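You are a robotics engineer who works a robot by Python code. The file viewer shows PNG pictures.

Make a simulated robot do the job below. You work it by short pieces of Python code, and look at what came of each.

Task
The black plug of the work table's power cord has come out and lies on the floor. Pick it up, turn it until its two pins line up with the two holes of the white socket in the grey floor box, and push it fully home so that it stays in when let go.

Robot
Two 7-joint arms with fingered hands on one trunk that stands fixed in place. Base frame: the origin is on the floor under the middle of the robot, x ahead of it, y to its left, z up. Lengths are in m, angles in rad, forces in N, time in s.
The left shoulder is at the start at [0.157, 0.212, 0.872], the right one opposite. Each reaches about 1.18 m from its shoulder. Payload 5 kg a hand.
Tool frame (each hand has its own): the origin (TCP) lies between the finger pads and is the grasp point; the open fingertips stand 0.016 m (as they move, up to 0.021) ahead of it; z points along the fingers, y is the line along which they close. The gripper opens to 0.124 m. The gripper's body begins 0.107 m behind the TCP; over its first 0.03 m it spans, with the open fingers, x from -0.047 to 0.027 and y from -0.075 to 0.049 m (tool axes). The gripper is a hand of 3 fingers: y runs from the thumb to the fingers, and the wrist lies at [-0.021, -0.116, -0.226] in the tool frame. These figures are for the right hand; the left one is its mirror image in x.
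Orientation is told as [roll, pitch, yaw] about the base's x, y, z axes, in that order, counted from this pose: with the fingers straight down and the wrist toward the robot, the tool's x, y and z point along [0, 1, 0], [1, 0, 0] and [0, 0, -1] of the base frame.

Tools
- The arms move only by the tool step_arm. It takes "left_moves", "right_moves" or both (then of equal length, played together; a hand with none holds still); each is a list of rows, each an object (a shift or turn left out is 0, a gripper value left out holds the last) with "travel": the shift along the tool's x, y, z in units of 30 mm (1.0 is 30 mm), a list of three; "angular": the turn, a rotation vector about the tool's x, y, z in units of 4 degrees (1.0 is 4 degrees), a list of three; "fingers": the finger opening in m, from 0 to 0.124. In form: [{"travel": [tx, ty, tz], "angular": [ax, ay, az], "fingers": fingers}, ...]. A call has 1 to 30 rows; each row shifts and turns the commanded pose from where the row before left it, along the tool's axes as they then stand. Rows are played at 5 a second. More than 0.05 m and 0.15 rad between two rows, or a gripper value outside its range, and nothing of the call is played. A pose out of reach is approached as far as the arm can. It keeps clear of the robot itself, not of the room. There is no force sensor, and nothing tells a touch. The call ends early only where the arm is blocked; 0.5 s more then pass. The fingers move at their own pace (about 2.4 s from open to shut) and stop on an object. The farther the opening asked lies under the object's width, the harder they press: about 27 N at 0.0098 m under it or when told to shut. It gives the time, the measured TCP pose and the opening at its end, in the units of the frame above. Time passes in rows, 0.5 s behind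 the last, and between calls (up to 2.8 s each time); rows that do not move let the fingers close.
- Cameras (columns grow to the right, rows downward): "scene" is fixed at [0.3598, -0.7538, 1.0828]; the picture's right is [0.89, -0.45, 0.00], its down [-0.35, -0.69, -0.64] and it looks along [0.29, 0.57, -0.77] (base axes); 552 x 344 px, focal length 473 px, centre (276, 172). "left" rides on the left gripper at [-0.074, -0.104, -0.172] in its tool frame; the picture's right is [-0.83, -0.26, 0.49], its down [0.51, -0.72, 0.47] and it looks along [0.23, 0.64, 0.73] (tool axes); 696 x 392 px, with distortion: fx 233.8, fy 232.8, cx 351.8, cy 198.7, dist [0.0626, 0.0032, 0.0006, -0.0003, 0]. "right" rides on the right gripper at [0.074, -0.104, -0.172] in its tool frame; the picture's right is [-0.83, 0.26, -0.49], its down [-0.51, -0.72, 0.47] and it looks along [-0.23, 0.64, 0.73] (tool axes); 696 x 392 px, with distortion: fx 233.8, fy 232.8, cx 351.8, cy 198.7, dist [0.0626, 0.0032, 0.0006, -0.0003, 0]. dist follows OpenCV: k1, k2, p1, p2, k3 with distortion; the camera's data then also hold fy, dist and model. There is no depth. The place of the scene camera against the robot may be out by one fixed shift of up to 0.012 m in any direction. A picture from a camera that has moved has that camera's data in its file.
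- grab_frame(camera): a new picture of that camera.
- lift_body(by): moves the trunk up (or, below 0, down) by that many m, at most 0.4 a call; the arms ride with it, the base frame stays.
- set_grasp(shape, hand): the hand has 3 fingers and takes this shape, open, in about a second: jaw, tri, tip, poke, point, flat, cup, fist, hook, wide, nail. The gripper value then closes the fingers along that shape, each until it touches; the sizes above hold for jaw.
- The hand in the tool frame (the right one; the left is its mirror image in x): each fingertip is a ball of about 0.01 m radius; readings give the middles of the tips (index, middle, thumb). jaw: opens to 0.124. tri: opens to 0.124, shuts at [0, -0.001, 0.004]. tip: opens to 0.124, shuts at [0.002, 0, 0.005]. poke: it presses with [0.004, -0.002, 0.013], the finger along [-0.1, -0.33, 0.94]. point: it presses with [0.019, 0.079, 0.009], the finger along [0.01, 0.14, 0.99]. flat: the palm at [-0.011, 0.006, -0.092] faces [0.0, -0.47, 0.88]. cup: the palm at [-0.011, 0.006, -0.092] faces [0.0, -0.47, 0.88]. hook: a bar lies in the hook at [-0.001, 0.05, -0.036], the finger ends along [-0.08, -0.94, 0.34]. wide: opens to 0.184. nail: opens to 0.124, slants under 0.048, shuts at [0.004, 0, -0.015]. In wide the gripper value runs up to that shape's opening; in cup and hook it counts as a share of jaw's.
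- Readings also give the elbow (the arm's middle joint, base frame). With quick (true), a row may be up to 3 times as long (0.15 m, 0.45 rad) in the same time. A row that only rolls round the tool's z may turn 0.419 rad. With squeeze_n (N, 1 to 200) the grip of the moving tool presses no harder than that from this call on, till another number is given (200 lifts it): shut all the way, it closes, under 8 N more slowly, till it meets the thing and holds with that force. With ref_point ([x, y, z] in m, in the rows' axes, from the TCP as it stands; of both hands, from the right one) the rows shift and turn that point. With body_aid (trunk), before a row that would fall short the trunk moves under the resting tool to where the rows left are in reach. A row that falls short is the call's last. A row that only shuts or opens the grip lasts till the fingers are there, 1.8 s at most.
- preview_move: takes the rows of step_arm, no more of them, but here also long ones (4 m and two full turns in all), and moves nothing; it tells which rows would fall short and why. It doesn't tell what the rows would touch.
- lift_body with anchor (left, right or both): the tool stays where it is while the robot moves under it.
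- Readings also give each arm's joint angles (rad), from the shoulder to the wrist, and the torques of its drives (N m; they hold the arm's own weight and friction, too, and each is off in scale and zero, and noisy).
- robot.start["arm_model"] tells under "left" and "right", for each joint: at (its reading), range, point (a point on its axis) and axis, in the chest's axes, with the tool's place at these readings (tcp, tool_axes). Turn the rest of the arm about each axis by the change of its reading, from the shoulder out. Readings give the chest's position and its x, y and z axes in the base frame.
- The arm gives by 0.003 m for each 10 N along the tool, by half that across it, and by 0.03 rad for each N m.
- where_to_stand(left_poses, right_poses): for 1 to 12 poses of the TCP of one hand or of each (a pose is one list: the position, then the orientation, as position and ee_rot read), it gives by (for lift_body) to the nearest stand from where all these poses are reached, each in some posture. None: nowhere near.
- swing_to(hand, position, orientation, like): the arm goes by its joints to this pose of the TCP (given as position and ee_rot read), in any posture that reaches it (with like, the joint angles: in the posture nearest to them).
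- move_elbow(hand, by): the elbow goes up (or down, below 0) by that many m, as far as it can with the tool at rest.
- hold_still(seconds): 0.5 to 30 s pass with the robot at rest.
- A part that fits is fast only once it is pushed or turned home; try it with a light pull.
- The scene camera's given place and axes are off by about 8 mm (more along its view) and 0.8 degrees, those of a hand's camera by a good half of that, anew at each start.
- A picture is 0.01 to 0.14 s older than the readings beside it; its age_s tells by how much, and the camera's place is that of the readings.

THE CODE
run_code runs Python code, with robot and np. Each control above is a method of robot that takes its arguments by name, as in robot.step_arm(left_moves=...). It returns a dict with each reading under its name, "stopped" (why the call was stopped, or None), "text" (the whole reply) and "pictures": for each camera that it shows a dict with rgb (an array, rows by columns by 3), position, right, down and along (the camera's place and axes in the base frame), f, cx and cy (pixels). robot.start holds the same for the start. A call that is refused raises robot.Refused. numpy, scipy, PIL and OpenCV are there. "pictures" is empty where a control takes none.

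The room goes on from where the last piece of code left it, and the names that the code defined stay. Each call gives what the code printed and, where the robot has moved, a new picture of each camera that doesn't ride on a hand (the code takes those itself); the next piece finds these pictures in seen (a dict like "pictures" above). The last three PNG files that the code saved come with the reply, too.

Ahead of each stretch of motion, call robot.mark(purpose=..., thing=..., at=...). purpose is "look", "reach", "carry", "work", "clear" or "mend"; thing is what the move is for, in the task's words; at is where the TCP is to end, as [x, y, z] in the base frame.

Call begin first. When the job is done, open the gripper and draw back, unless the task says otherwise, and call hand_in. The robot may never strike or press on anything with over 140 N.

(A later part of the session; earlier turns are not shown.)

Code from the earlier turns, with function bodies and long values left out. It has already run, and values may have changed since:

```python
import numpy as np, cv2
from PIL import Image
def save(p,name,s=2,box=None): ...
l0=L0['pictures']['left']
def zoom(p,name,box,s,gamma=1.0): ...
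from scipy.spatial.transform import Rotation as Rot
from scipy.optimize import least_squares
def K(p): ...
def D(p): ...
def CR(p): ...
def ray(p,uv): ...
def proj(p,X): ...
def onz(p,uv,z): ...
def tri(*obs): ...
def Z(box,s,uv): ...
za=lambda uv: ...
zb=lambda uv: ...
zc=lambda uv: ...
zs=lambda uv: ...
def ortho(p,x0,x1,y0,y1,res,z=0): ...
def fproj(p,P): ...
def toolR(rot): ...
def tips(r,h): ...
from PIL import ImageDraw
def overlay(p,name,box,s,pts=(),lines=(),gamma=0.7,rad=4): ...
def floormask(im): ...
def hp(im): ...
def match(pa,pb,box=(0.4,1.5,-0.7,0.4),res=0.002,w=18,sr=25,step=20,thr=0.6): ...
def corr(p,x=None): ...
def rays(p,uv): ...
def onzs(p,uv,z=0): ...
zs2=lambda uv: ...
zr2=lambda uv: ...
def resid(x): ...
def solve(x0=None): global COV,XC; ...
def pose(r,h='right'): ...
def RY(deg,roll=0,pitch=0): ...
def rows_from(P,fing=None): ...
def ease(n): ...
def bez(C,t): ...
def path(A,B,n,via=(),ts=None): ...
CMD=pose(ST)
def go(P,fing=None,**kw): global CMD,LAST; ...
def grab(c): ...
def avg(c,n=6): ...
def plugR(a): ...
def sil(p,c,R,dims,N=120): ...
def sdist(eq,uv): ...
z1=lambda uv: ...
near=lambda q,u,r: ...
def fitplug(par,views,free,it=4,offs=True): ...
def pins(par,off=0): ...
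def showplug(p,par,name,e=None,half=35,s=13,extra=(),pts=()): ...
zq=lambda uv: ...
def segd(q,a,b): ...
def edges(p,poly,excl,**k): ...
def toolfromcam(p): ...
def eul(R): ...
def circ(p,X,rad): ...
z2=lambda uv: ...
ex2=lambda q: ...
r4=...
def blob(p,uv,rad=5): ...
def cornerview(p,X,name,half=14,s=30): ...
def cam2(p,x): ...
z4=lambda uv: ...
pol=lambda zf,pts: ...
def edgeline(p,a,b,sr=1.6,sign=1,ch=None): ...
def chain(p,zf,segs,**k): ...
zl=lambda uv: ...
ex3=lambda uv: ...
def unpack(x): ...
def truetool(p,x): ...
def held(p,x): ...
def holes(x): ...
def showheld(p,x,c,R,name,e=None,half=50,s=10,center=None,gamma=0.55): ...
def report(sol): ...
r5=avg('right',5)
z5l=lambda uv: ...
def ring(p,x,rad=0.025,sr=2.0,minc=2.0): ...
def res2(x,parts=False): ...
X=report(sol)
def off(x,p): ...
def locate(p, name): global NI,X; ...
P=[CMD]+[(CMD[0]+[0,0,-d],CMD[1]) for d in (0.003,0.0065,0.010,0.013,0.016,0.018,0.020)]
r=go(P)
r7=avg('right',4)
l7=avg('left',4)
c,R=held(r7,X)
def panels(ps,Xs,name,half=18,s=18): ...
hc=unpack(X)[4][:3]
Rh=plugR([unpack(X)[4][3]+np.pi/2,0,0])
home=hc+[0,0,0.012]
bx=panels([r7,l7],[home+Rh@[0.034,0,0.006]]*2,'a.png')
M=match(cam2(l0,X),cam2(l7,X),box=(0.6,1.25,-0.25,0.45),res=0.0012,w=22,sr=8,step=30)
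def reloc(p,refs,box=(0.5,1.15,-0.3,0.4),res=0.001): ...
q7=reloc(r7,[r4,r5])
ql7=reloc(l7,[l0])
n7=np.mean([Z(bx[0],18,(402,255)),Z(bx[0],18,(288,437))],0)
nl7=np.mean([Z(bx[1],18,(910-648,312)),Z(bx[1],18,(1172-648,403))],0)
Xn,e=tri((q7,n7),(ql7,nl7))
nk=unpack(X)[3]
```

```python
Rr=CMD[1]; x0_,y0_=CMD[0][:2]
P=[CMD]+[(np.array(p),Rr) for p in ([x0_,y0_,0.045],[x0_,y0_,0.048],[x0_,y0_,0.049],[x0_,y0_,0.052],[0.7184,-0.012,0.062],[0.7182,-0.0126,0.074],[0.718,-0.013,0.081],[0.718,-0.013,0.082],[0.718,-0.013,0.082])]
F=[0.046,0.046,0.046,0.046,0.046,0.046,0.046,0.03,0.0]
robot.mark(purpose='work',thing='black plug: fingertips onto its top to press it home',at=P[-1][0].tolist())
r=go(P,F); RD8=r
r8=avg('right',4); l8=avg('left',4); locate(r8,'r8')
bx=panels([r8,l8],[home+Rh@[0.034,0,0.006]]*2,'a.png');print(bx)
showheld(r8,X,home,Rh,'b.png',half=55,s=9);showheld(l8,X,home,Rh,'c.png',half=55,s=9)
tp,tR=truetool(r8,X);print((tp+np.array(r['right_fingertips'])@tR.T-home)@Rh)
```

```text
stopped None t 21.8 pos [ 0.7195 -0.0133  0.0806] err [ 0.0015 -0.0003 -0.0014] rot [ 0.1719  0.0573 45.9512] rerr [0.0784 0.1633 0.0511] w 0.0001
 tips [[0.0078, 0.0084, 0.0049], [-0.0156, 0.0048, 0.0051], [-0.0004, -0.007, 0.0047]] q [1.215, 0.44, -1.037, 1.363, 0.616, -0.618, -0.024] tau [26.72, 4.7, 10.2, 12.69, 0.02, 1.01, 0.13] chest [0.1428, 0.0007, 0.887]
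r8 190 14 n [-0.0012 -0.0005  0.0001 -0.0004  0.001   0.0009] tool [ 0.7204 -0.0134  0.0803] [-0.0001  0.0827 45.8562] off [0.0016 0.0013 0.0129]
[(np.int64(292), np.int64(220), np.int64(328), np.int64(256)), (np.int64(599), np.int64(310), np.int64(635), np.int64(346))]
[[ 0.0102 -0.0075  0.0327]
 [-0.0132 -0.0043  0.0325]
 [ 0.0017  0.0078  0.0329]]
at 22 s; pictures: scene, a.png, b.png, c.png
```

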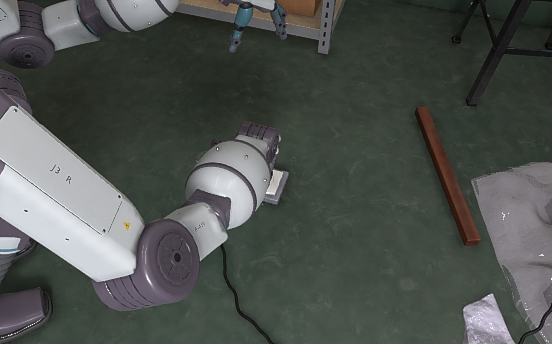

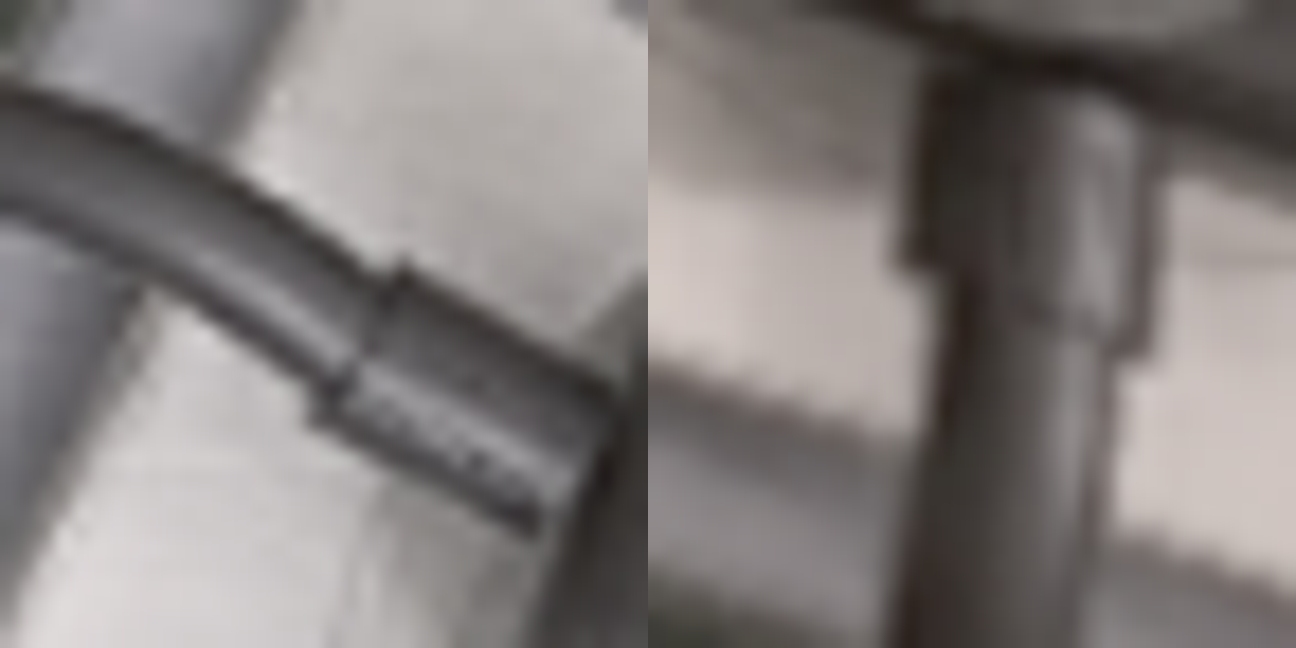

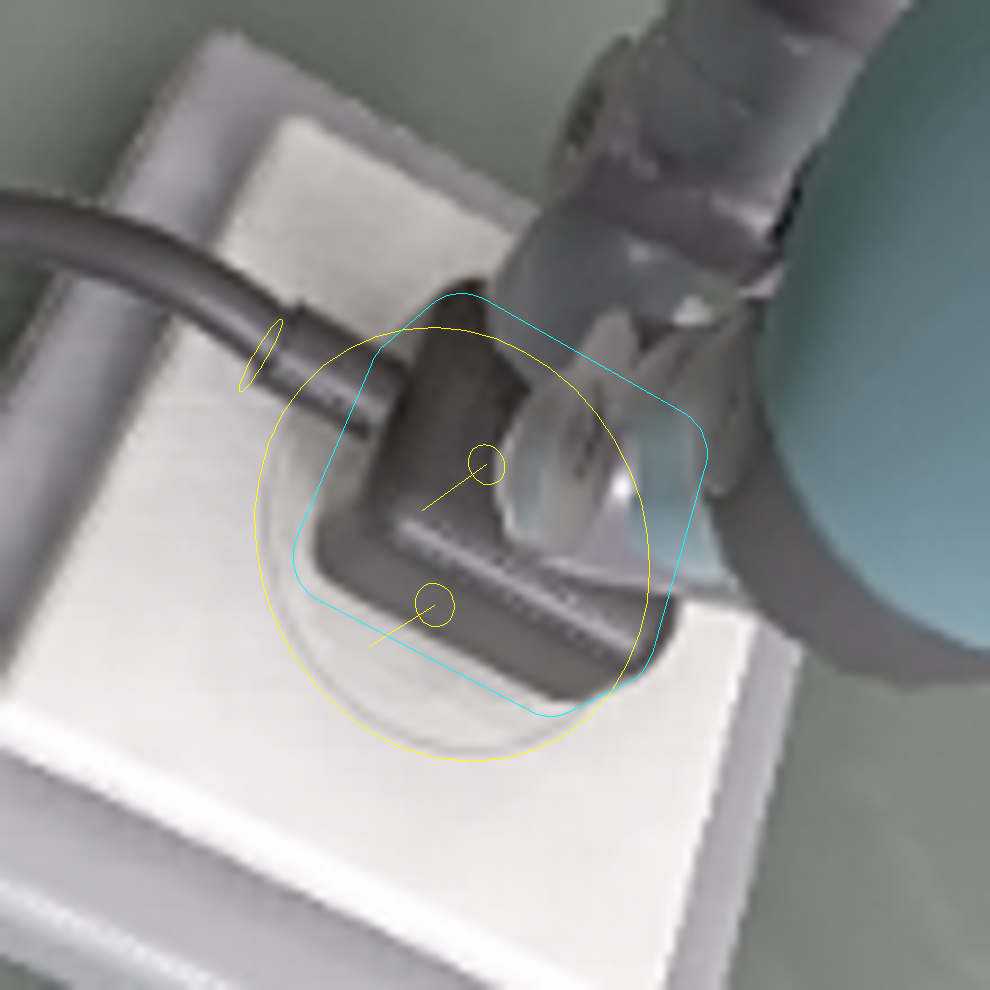

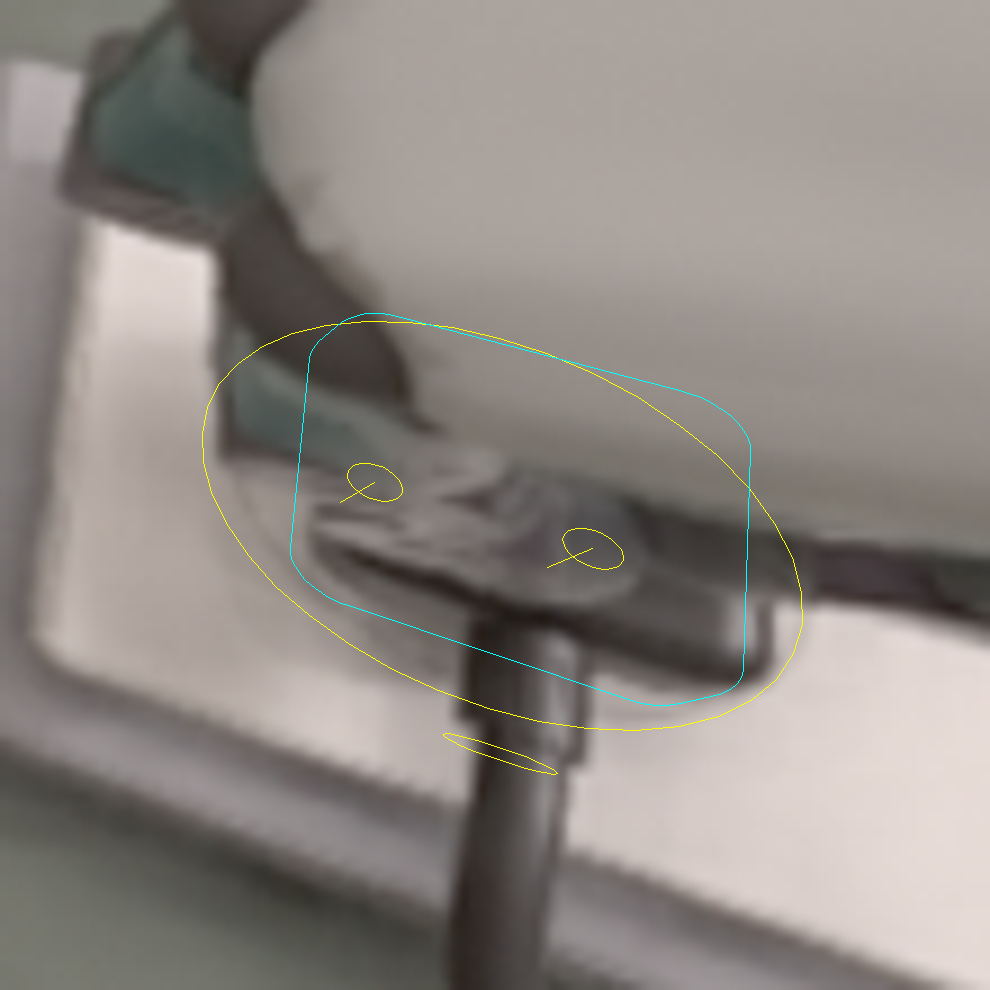

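```python
def gap(pr,pl,bx,a,b,c_,d):
    q=reloc(pr,[r4,r5]);ql=reloc(pl,[l0]);nk=unpack(X)[3]
    n=np.mean([Z(bx[0],18,a),Z(bx[0],18,b)],0);nl=np.mean([Z(bx[1],18,(c_[0]-648,c_[1])),Z(bx[1],18,(d[0]-648,d[1]))],0)
    Xn,e=tri((q,n),(ql,nl));print('neck offset from home',Rh.T@(Xn-home)-[nk[0],0,nk[1]],e)
    for qq,u in ((q,n),(ql,nl)):
        s=least_squares(lambda z:fproj(qq,home+Rh@[nk[0],0,nk[1]+z[0]])[0]-u,[0.0],x_scale=.001);print('gap',s.x,s.fun)
    return q,ql
gap(r8,l8,bx,(405,255),(305,422),(893,265),(1152,362))
p0=CMD[0]+Rh@[0.001,0,0]
P=[CMD]+[(np.array([p0[0],p0[1],z]),Rr) for z in (0.078,0.074,0.070,0.066,0.063,0.060,0.058,0.057)]
robot.mark(purpose='work',thing='black plug: press it fully home',at=[0.72,-0.0127,0.0697])
r=go(P); RD9=r
r9=avg('right',4); l9=avg('left',4); locate(r9,'r9')
bx=panels([r9,l9],[home+Rh@[0.034,0,0.003]]*2,'a.png');print(bx)
showheld(r9,X,home,Rh,'b.png',half=55,s=9);showheld(l9,X,home,Rh,'c.png',half=55,s=9)
tp,tR=truetool(r9,X);print((tp+np.array(r['right_fingertips'])@tR.T-home)@Rh)
```

```text
reloc [240, 243] [-0.0009 -0.0004  0.0002 -0.0004  0.0011  0.0007] 0.4
reloc [274] [0.0004 0.0013 0.0014 0.0022 0.0012 0.0018] 0.4
neck offset from home [-0.0003 -0.0006  0.0038] [0.0001 0.0001]
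gap [0.0049] [0.0325 0.0337]
gap [0.0016] [0.1698 0.7405]
stopped None t 23.6 pos [ 0.72   -0.0102  0.0685] err [0.0027 0.0021 0.0115] rot [ 0.2292 -0.0573 45.9512] rerr [0.2006 0.1248 0.0513] w 0.0001
 tips [[0.0103, 0.0066, 0.0043], [-0.0149, 0.0018, 0.0024], [0.0003, -0.0028, 0.0023]] q [1.216, 0.422, -1.042, 1.319, 0.632, -0.59, -0.047] tau [16.35, 3.86, 3.01, 2.97, -0.59, -0.25, -0.09] chest [0.1415, -0.0004, 0.8866]
r9 190 4 n [ 0.0009 -0.001   0.0003  0.0009 -0.0004  0.0003] tool [ 0.7216 -0.0115  0.0686] [ 0.1313  0.0138 45.8809] off [ 0.001  -0.001   0.0012]
[(np.int64(295), np.int64(219), np.int64(331), np.int64(255)), (np.int64(599), np.int64(309), np.int64(635), np.int64(345))]
[[ 0.0132 -0.0078  0.0216]
 [-0.0121 -0.0035  0.0235]
 [ 0.003   0.0014  0.0236]]
at 24 s; pictures: scene, a.png, b.png, c.png
```

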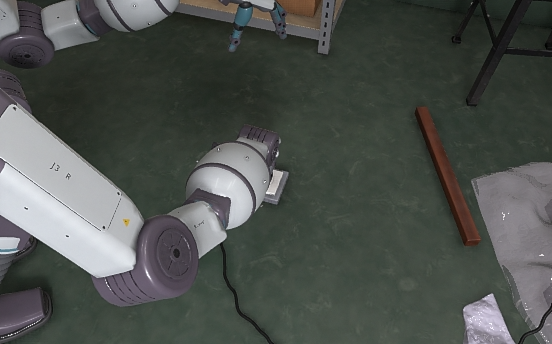

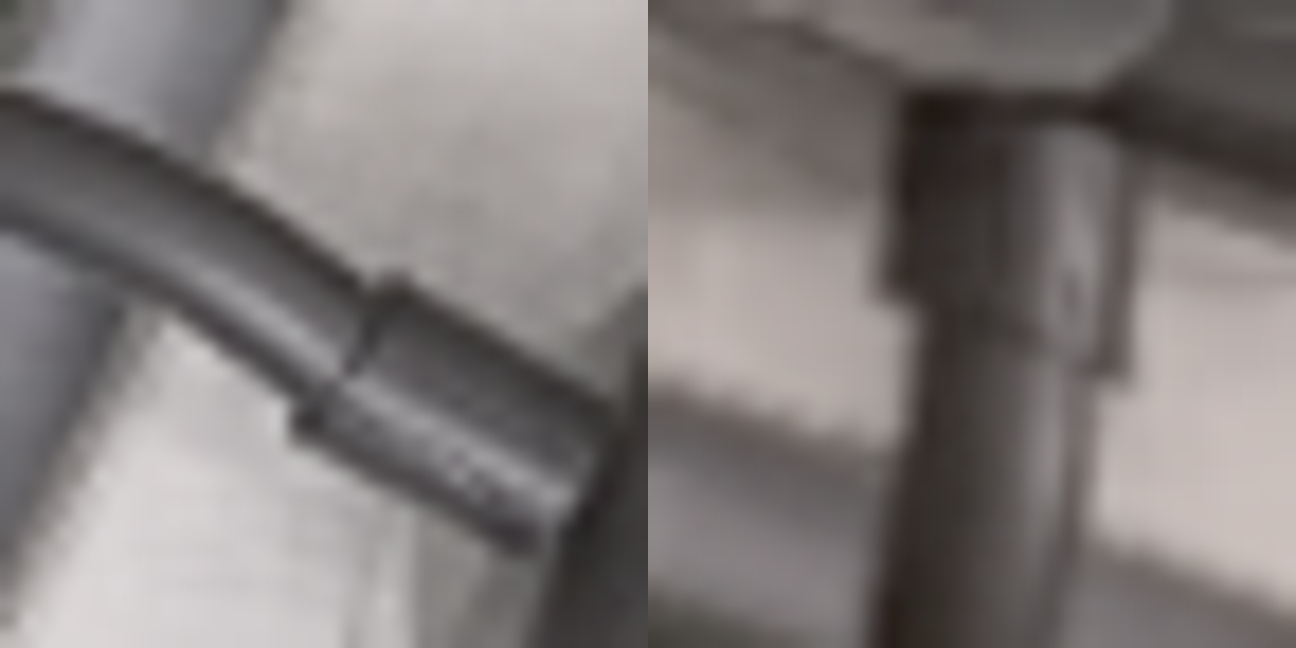

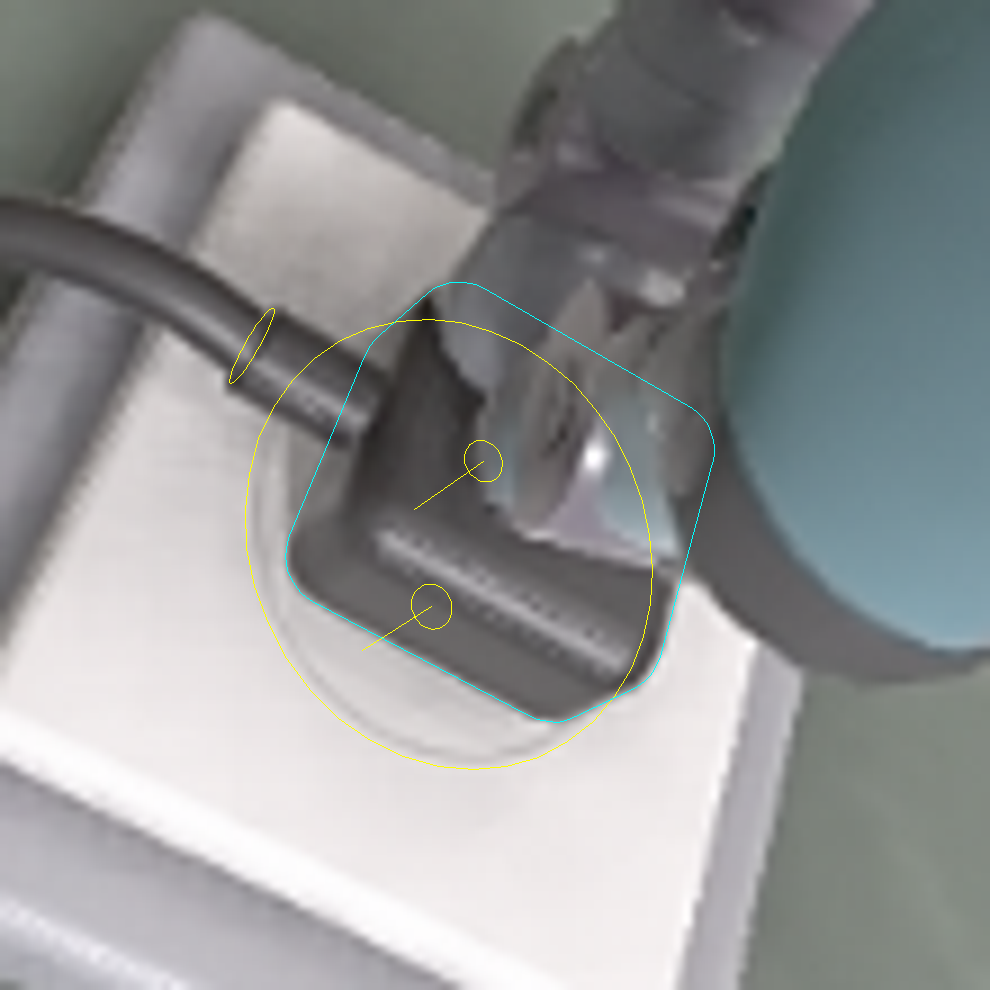

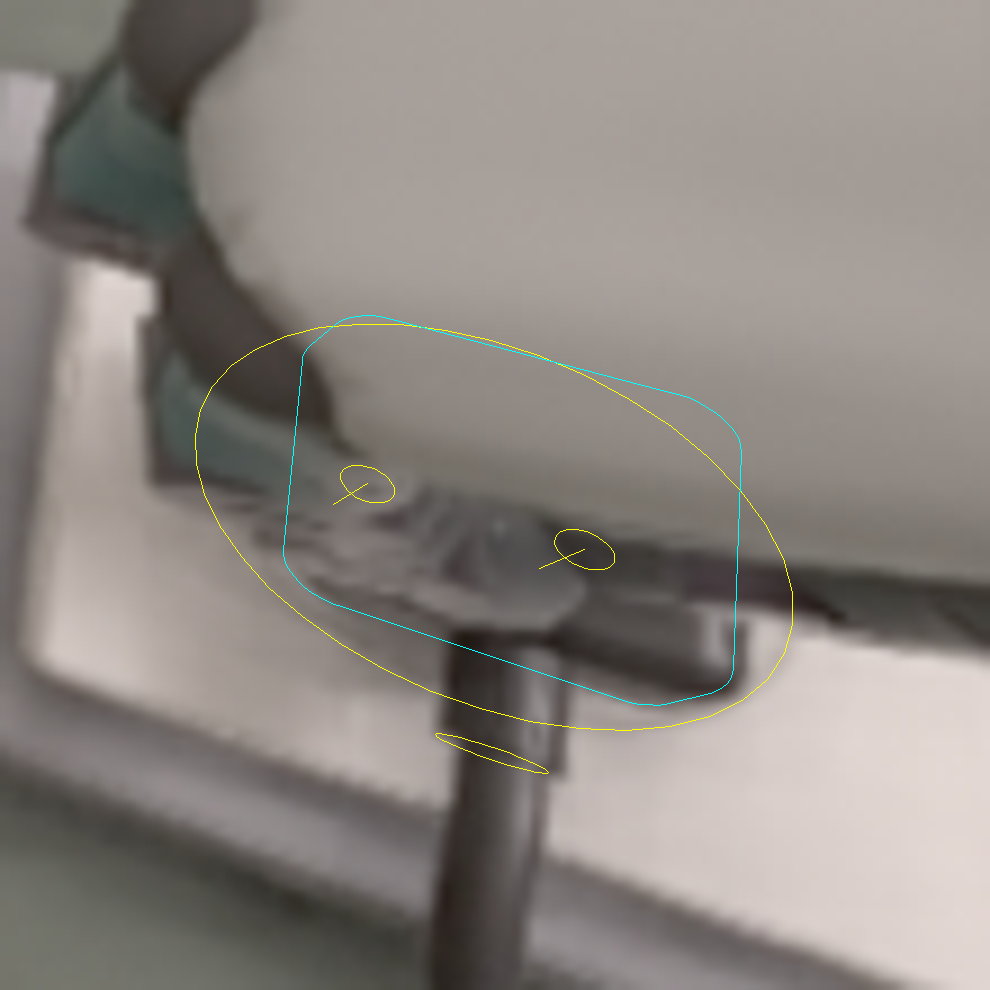

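```python
q9,ql9=gap(r9,l9,bx,(392,267),(287,435),(876,297),(1133,383))
```

```text
reloc [234, 242] [ 0.0007 -0.0011  0.0002  0.0008 -0.0006 -0.    ] 0.31
reloc [271] [ 0.0005  0.0009  0.0005  0.0003 -0.0003  0.0016] 0.42
neck offset from home [-0.0001 -0.0002 -0.0007] [0.0002 0.0002]
gap [-0.0004] [0.0606 0.0632]
gap [-0.0014] [0.0971 0.3995]
at 24 s; pictures: none, as the robot has not moved
```

```python
xy=[0.7183,-0.0122]
P=[CMD]+[(np.array([xy[0],xy[1],z]),Rr) for z in (0.064,0.072,0.077,0.078,0.078,0.078,0.077,0.072,0.063,0.055,0.0515)]
F=[0,0,0.02,0.05,0.05,0.05,0.05,0.05,0.05,0.05,0.05]
robot.mark(purpose='reach',thing='black plug, for a light test pull',at=P[-1][0].tolist())
r=go(P,F); RD10=r
r10=avg('right',4); l10=avg('left',4); locate(r10,'r10')
bx=panels([r10,l10],[home+Rh@[0.034,0,0.003]]*2,'a.png');print(bx)
showheld(r10,X,home,Rh,'b.png',half=55,s=9)
tp,tR=truetool(r10,X);print((tp+np.array(r['right_fingertips'])@tR.T-home)@Rh)
```

```text
stopped None t 26.2 pos [ 0.7174 -0.0117  0.0496] err [-0.0009  0.0005 -0.0019] rot [ 0.1719  0.0573 45.9512] rerr [0.0784 0.1633 0.0511] w 0.0468
 tips [[0.0094, 0.035, 0.0057], [-0.016, 0.0341, 0.0059], [-0.0016, -0.0341, 0.0047]] q [1.222, 0.41, -1.063, 1.272, 0.637, -0.552, -0.052] tau [26.19, 3.33, 9.69, 11.83, -0.14, 1.0, 0.2] chest [0.1446, 0.0001, 0.8871]
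r10 176 0 n [ 0.     -0.0007 -0.0005  0.0007 -0.0004 -0.0017] tool [ 0.7203 -0.0119  0.0501] [ 0.048   0.0844 45.8552] off [ 0.0004  0.0002 -0.0173]
[(np.int64(304), np.int64(211), np.int64(340), np.int64(247)), (np.int64(599), np.int64(309), np.int64(635), np.int64(345))]
[[ 0.0135 -0.035   0.0017]
 [-0.0119 -0.0346  0.0015]
 [ 0.0013  0.0339  0.0028]]
at 26 s; pictures: scene, a.png, b.png
```

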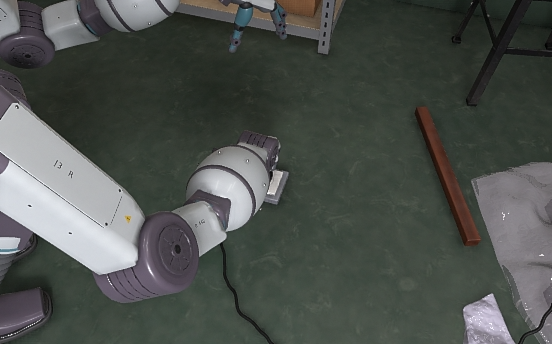

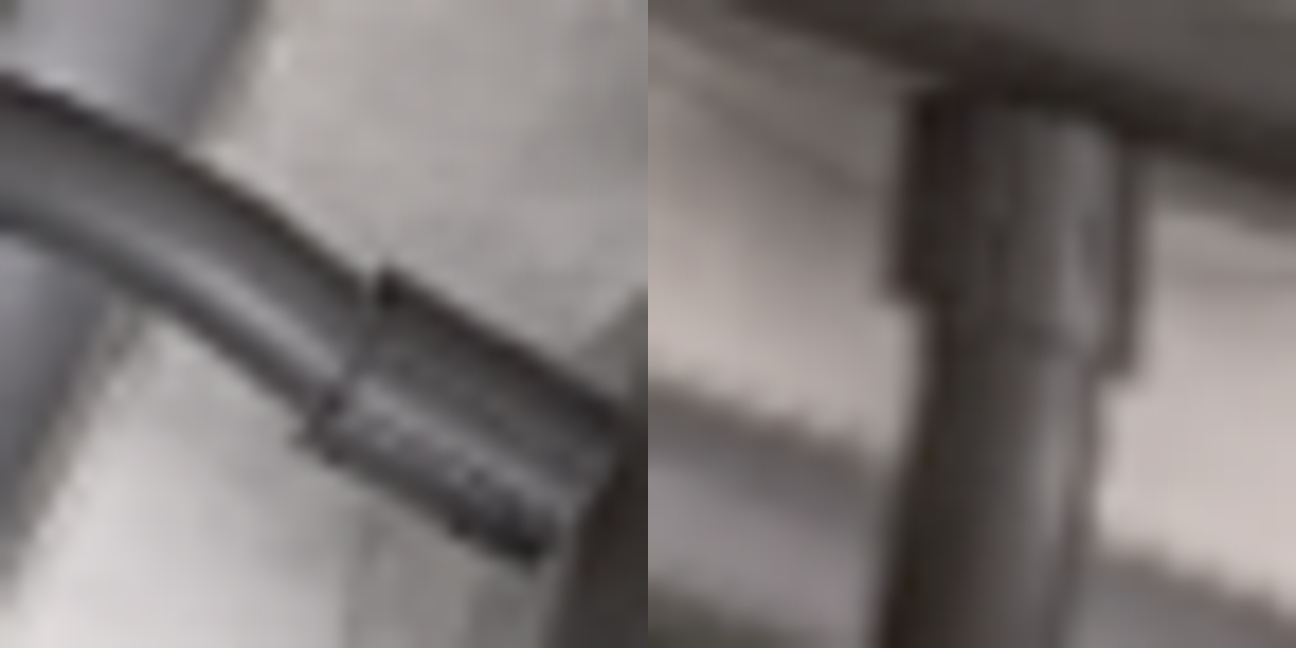

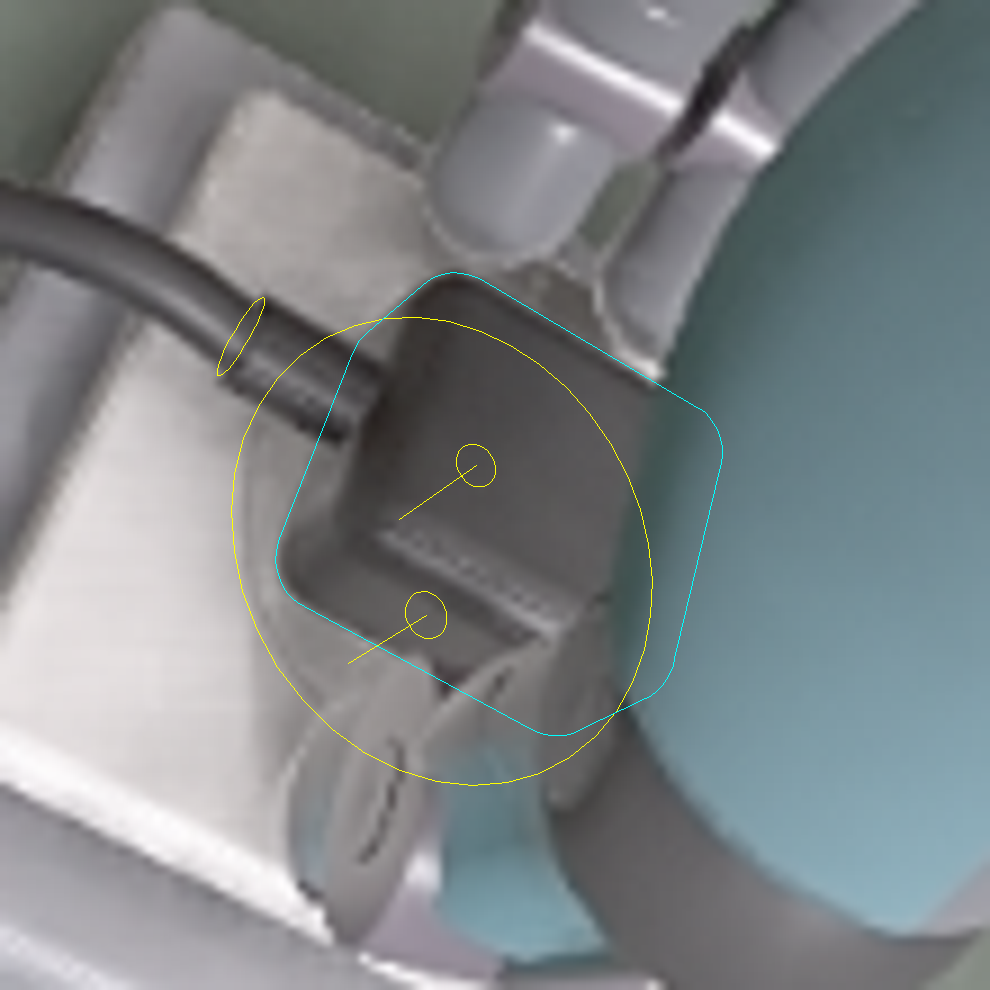

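```python
gap(r10,l10,bx,(385,260),(293,438),(882,297),(1138,383))
P=[CMD,CMD,CMD]+[(CMD[0]+[0,0,d],Rr) for d in (0.001,0.002,0.003)]
robot.mark(purpose='work',thing='black plug: light test pull',at=P[-1][0].tolist())
r=go(P,[0.0]*5,squeeze_n=8); RD11=r
r11=avg('right',4); l11=avg('left',4); locate(r11,'r11')
bx=panels([r11,l11],[home+Rh@[0.034,0,0.003]]*2,'a.png');print(bx)
showheld(r11,X,home,Rh,'b.png',half=55,s=9)
```

```text
reloc [215, 223] [-0.0002 -0.0006 -0.0006  0.0007 -0.0006 -0.0018] 0.35
reloc [269] [0.0007 0.0007 0.0016 0.0017 0.0006 0.0018] 0.39
neck offset from home [-0.0003 -0.0003 -0.0006] [0.0001 0.0001]
gap [-0.0001] [-0.0399 -0.0419]
gap [-0.0016] [0.1279 0.5587]
stopped None t 28.3 pos [ 0.718  -0.0111  0.052 ] err [-0.0003  0.0011 -0.0025] rot [ 0.0573  0.0573 45.9512] rerr [-0.0013  0.081   0.0512] w 0.032
 tips [[0.0086, 0.0255, 0.0045], [-0.0157, 0.0259, 0.0055], [0.0004, -0.0267, 0.0033]] q [1.22, 0.412, -1.061, 1.278, 0.634, -0.555, -0.051] tau [29.02, 3.38, 11.56, 13.61, -0.04, 1.37, 0.22] chest [0.1449, 0.0001, 0.887]
r11 178 0 n [-0.      0.0002  0.0001  0.0003 -0.0009 -0.0011] tool [ 0.7201 -0.0117  0.0513] [-0.021   0.0728 45.8836] off [ 0.0002  0.0002 -0.0161]
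[(np.int64(304), np.int64(212), np.int64(340), np.int64(248)), (np.int64(599), np.int64(309), np.int64(635), np.int64(345))]
at 28 s; pictures: scene, a.png, b.png
```

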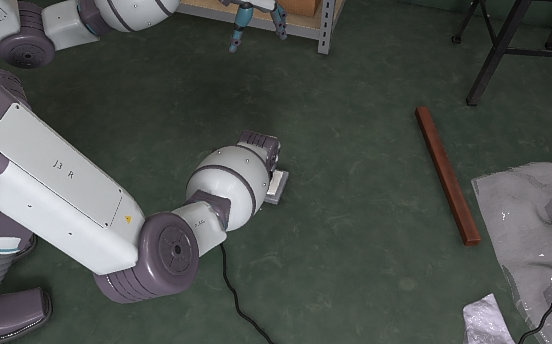

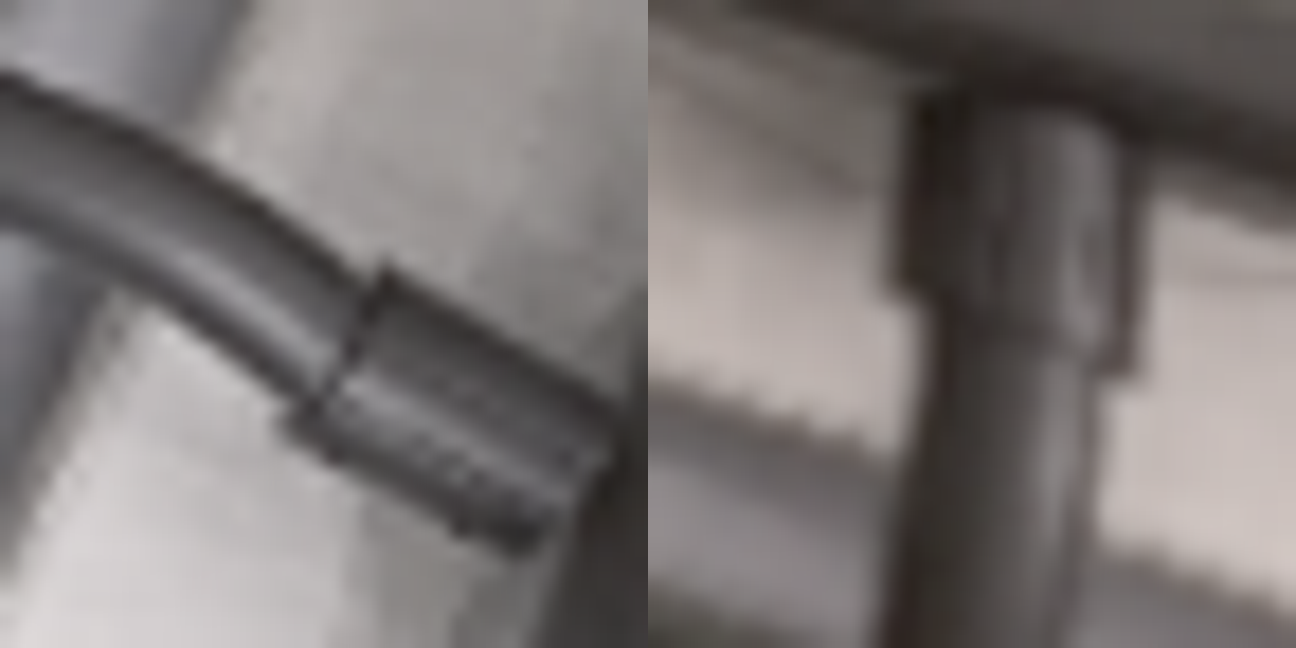

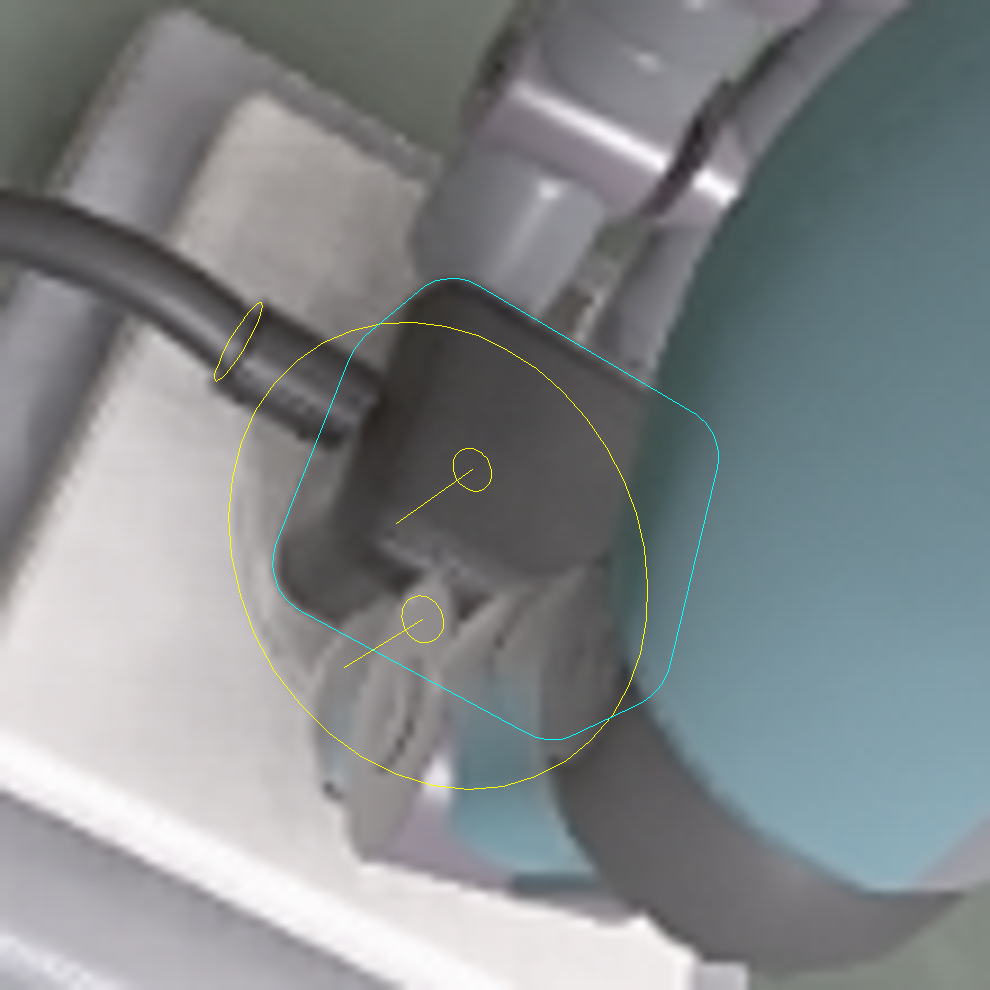

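```python
gap(r11,l11,bx,(385,260),(278,430),(882,295),(1140,381))
END=(np.array([0.68,-0.13,0.24]),RY(25))
A=(CMD[0]+[0,0,-0.0015],Rr)
P=[CMD,A,A]+path(A,END,12,via=[A[0]+[0,0,0.10],A[0]+[-0.005,-0.02,0.17]])[1:]
F=[0.06,0.06]+list(np.linspace(0.065,0.11,12))
robot.mark(purpose='clear',thing='black plug',at=END[0].tolist())
r=go(P,F)
r12=avg('right',4); l12=avg('left',4); s12=avg('scene',4)
ql=reloc(l12,[l0]); 
def showq(q,name,half,s):
    cc=fproj(q,home)[0].astype(int);box=(cc[0]-half,cc[1]-half,cc[0]+half,cc[1]+half)
    im=overlay(q,None,box,s,gamma=0.6);d=ImageDraw.Draw(im);poly=sil(q,home,Rh,unpack(X)[2])[0]
    d.line([tuple((u+.5-np.array(box[:2]))*s) for u in list(poly)+[poly[0]]],fill=(0,255,255));im.save(name)
showq(ql,'a.png',70,7);showq(cam2(s12,X),'b.png',35,14);save(r12,'c.png',2)
```

```text
reloc [218, 226] [-0.0003  0.0003 -0.      0.0002 -0.0011 -0.0013] 0.38
reloc [266] [0.0011 0.001  0.0018 0.0012 0.0016 0.0017] 0.4
neck offset from home [-0.0004 -0.0003 -0.0009] [0.0002 0.0002]
gap [-0.0004] [-0.0423 -0.0448]
gap [-0.0016] [0.1503 0.6737]
stopped None t 31.6 pos [ 0.6813 -0.1285  0.2391] err [ 0.0013  0.0015 -0.0009] rot [-0.0573  0.     25.2674] rerr [-0.0519 -0.0243  0.2674] w 0.0948
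 tips [[0.0089, 0.0576, 0.0056], [-0.0162, 0.0571, 0.0045], [0.001, -0.058, 0.0034]] q [1.009, 0.684, -0.752, 1.908, 0.374, -0.958, 0.429] tau [21.25, 13.31, 10.59, 13.27, -0.37, 0.89, 0.08] chest [0.1445, 0.0001, 0.8872]
reloc [281] [0.0007 0.0008 0.0016 0.0014 0.0006 0.0016] 0.44
at 32 s; pictures: scene, a.png, b.png, c.png
```

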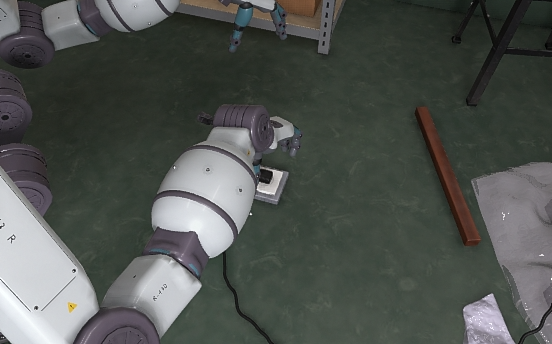

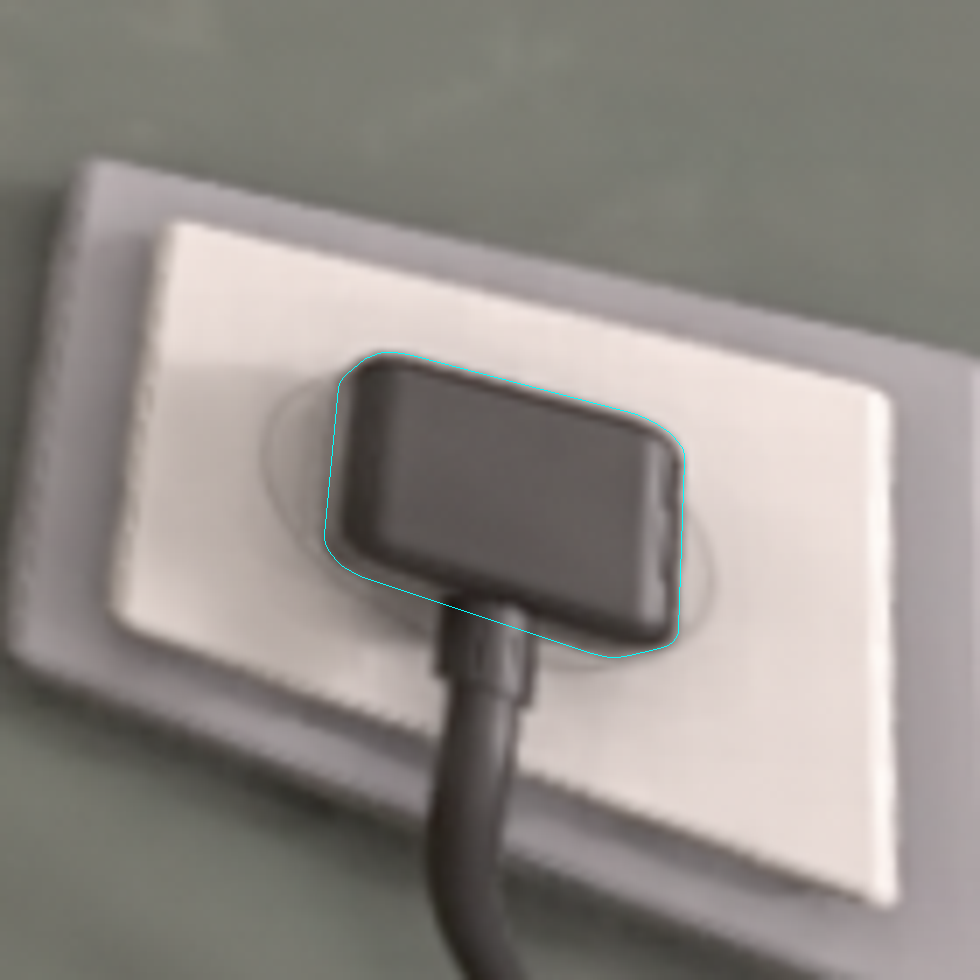

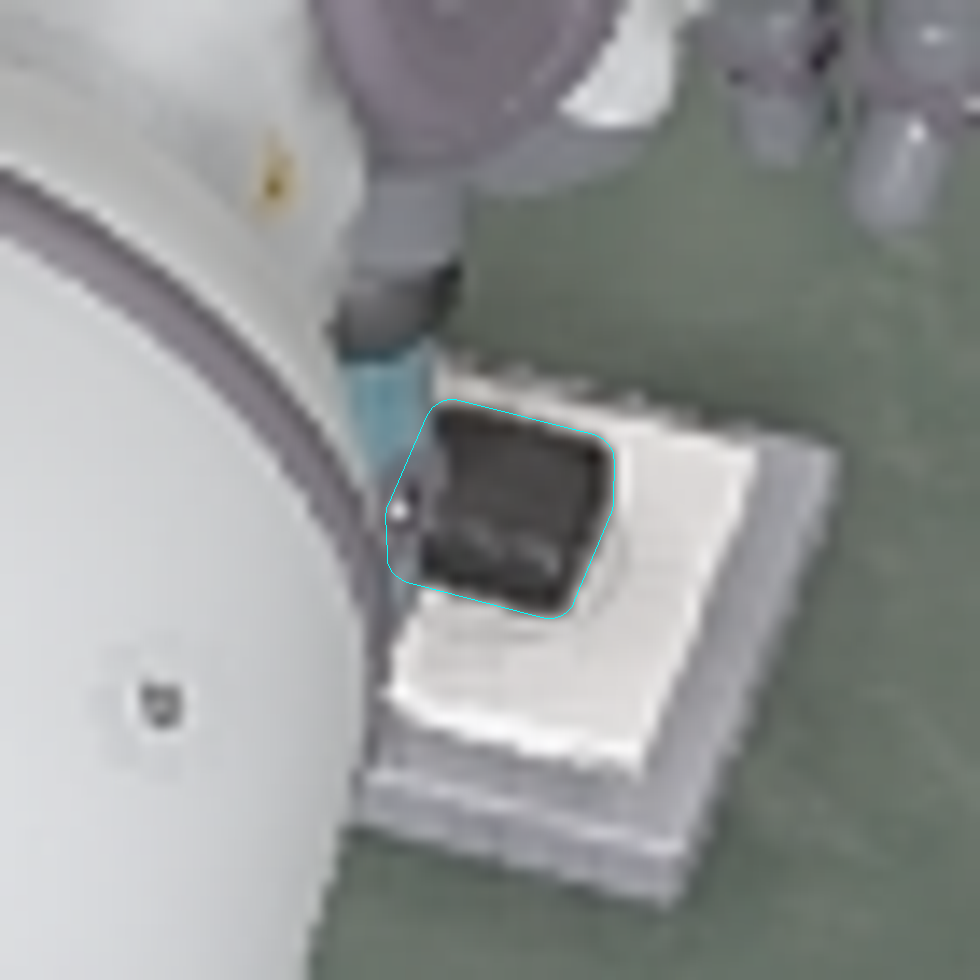

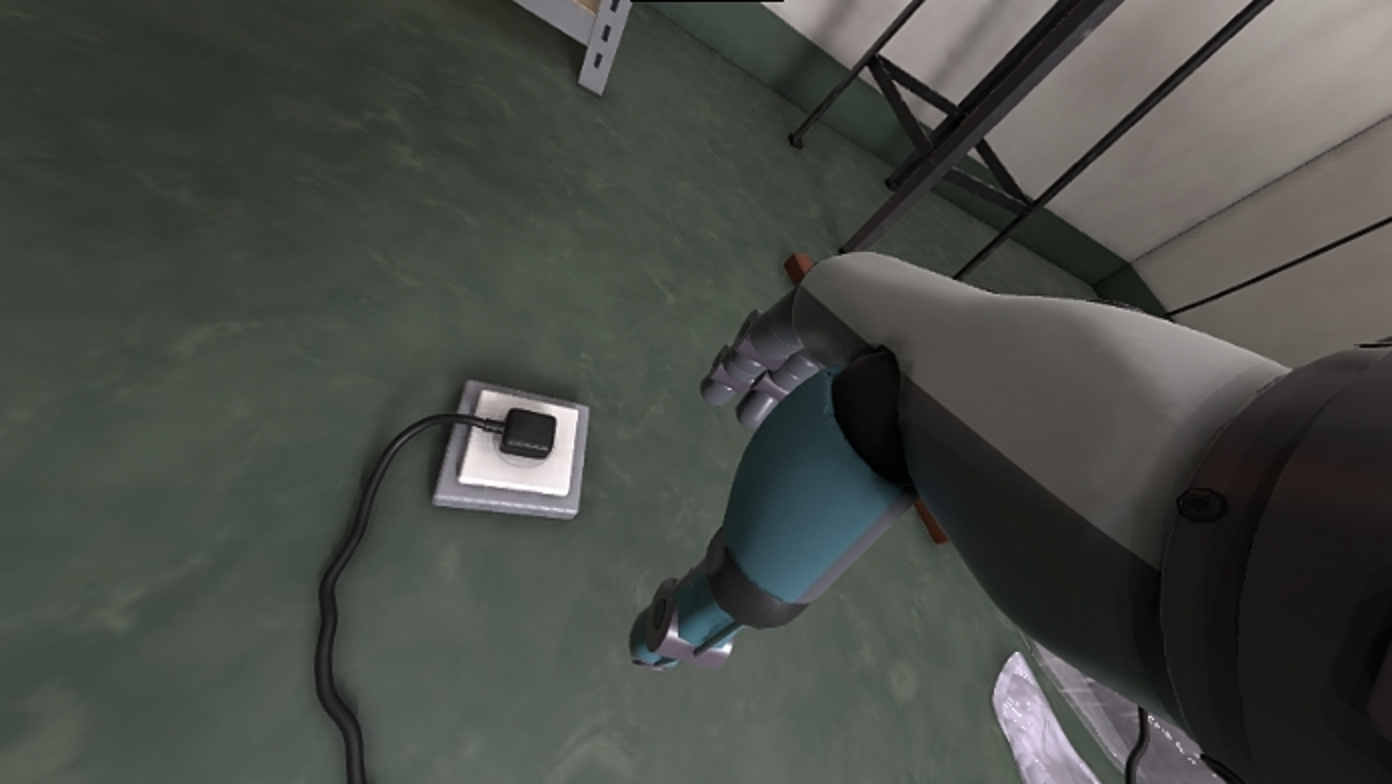

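Request:
hand_in()

```text
Handed in.
```

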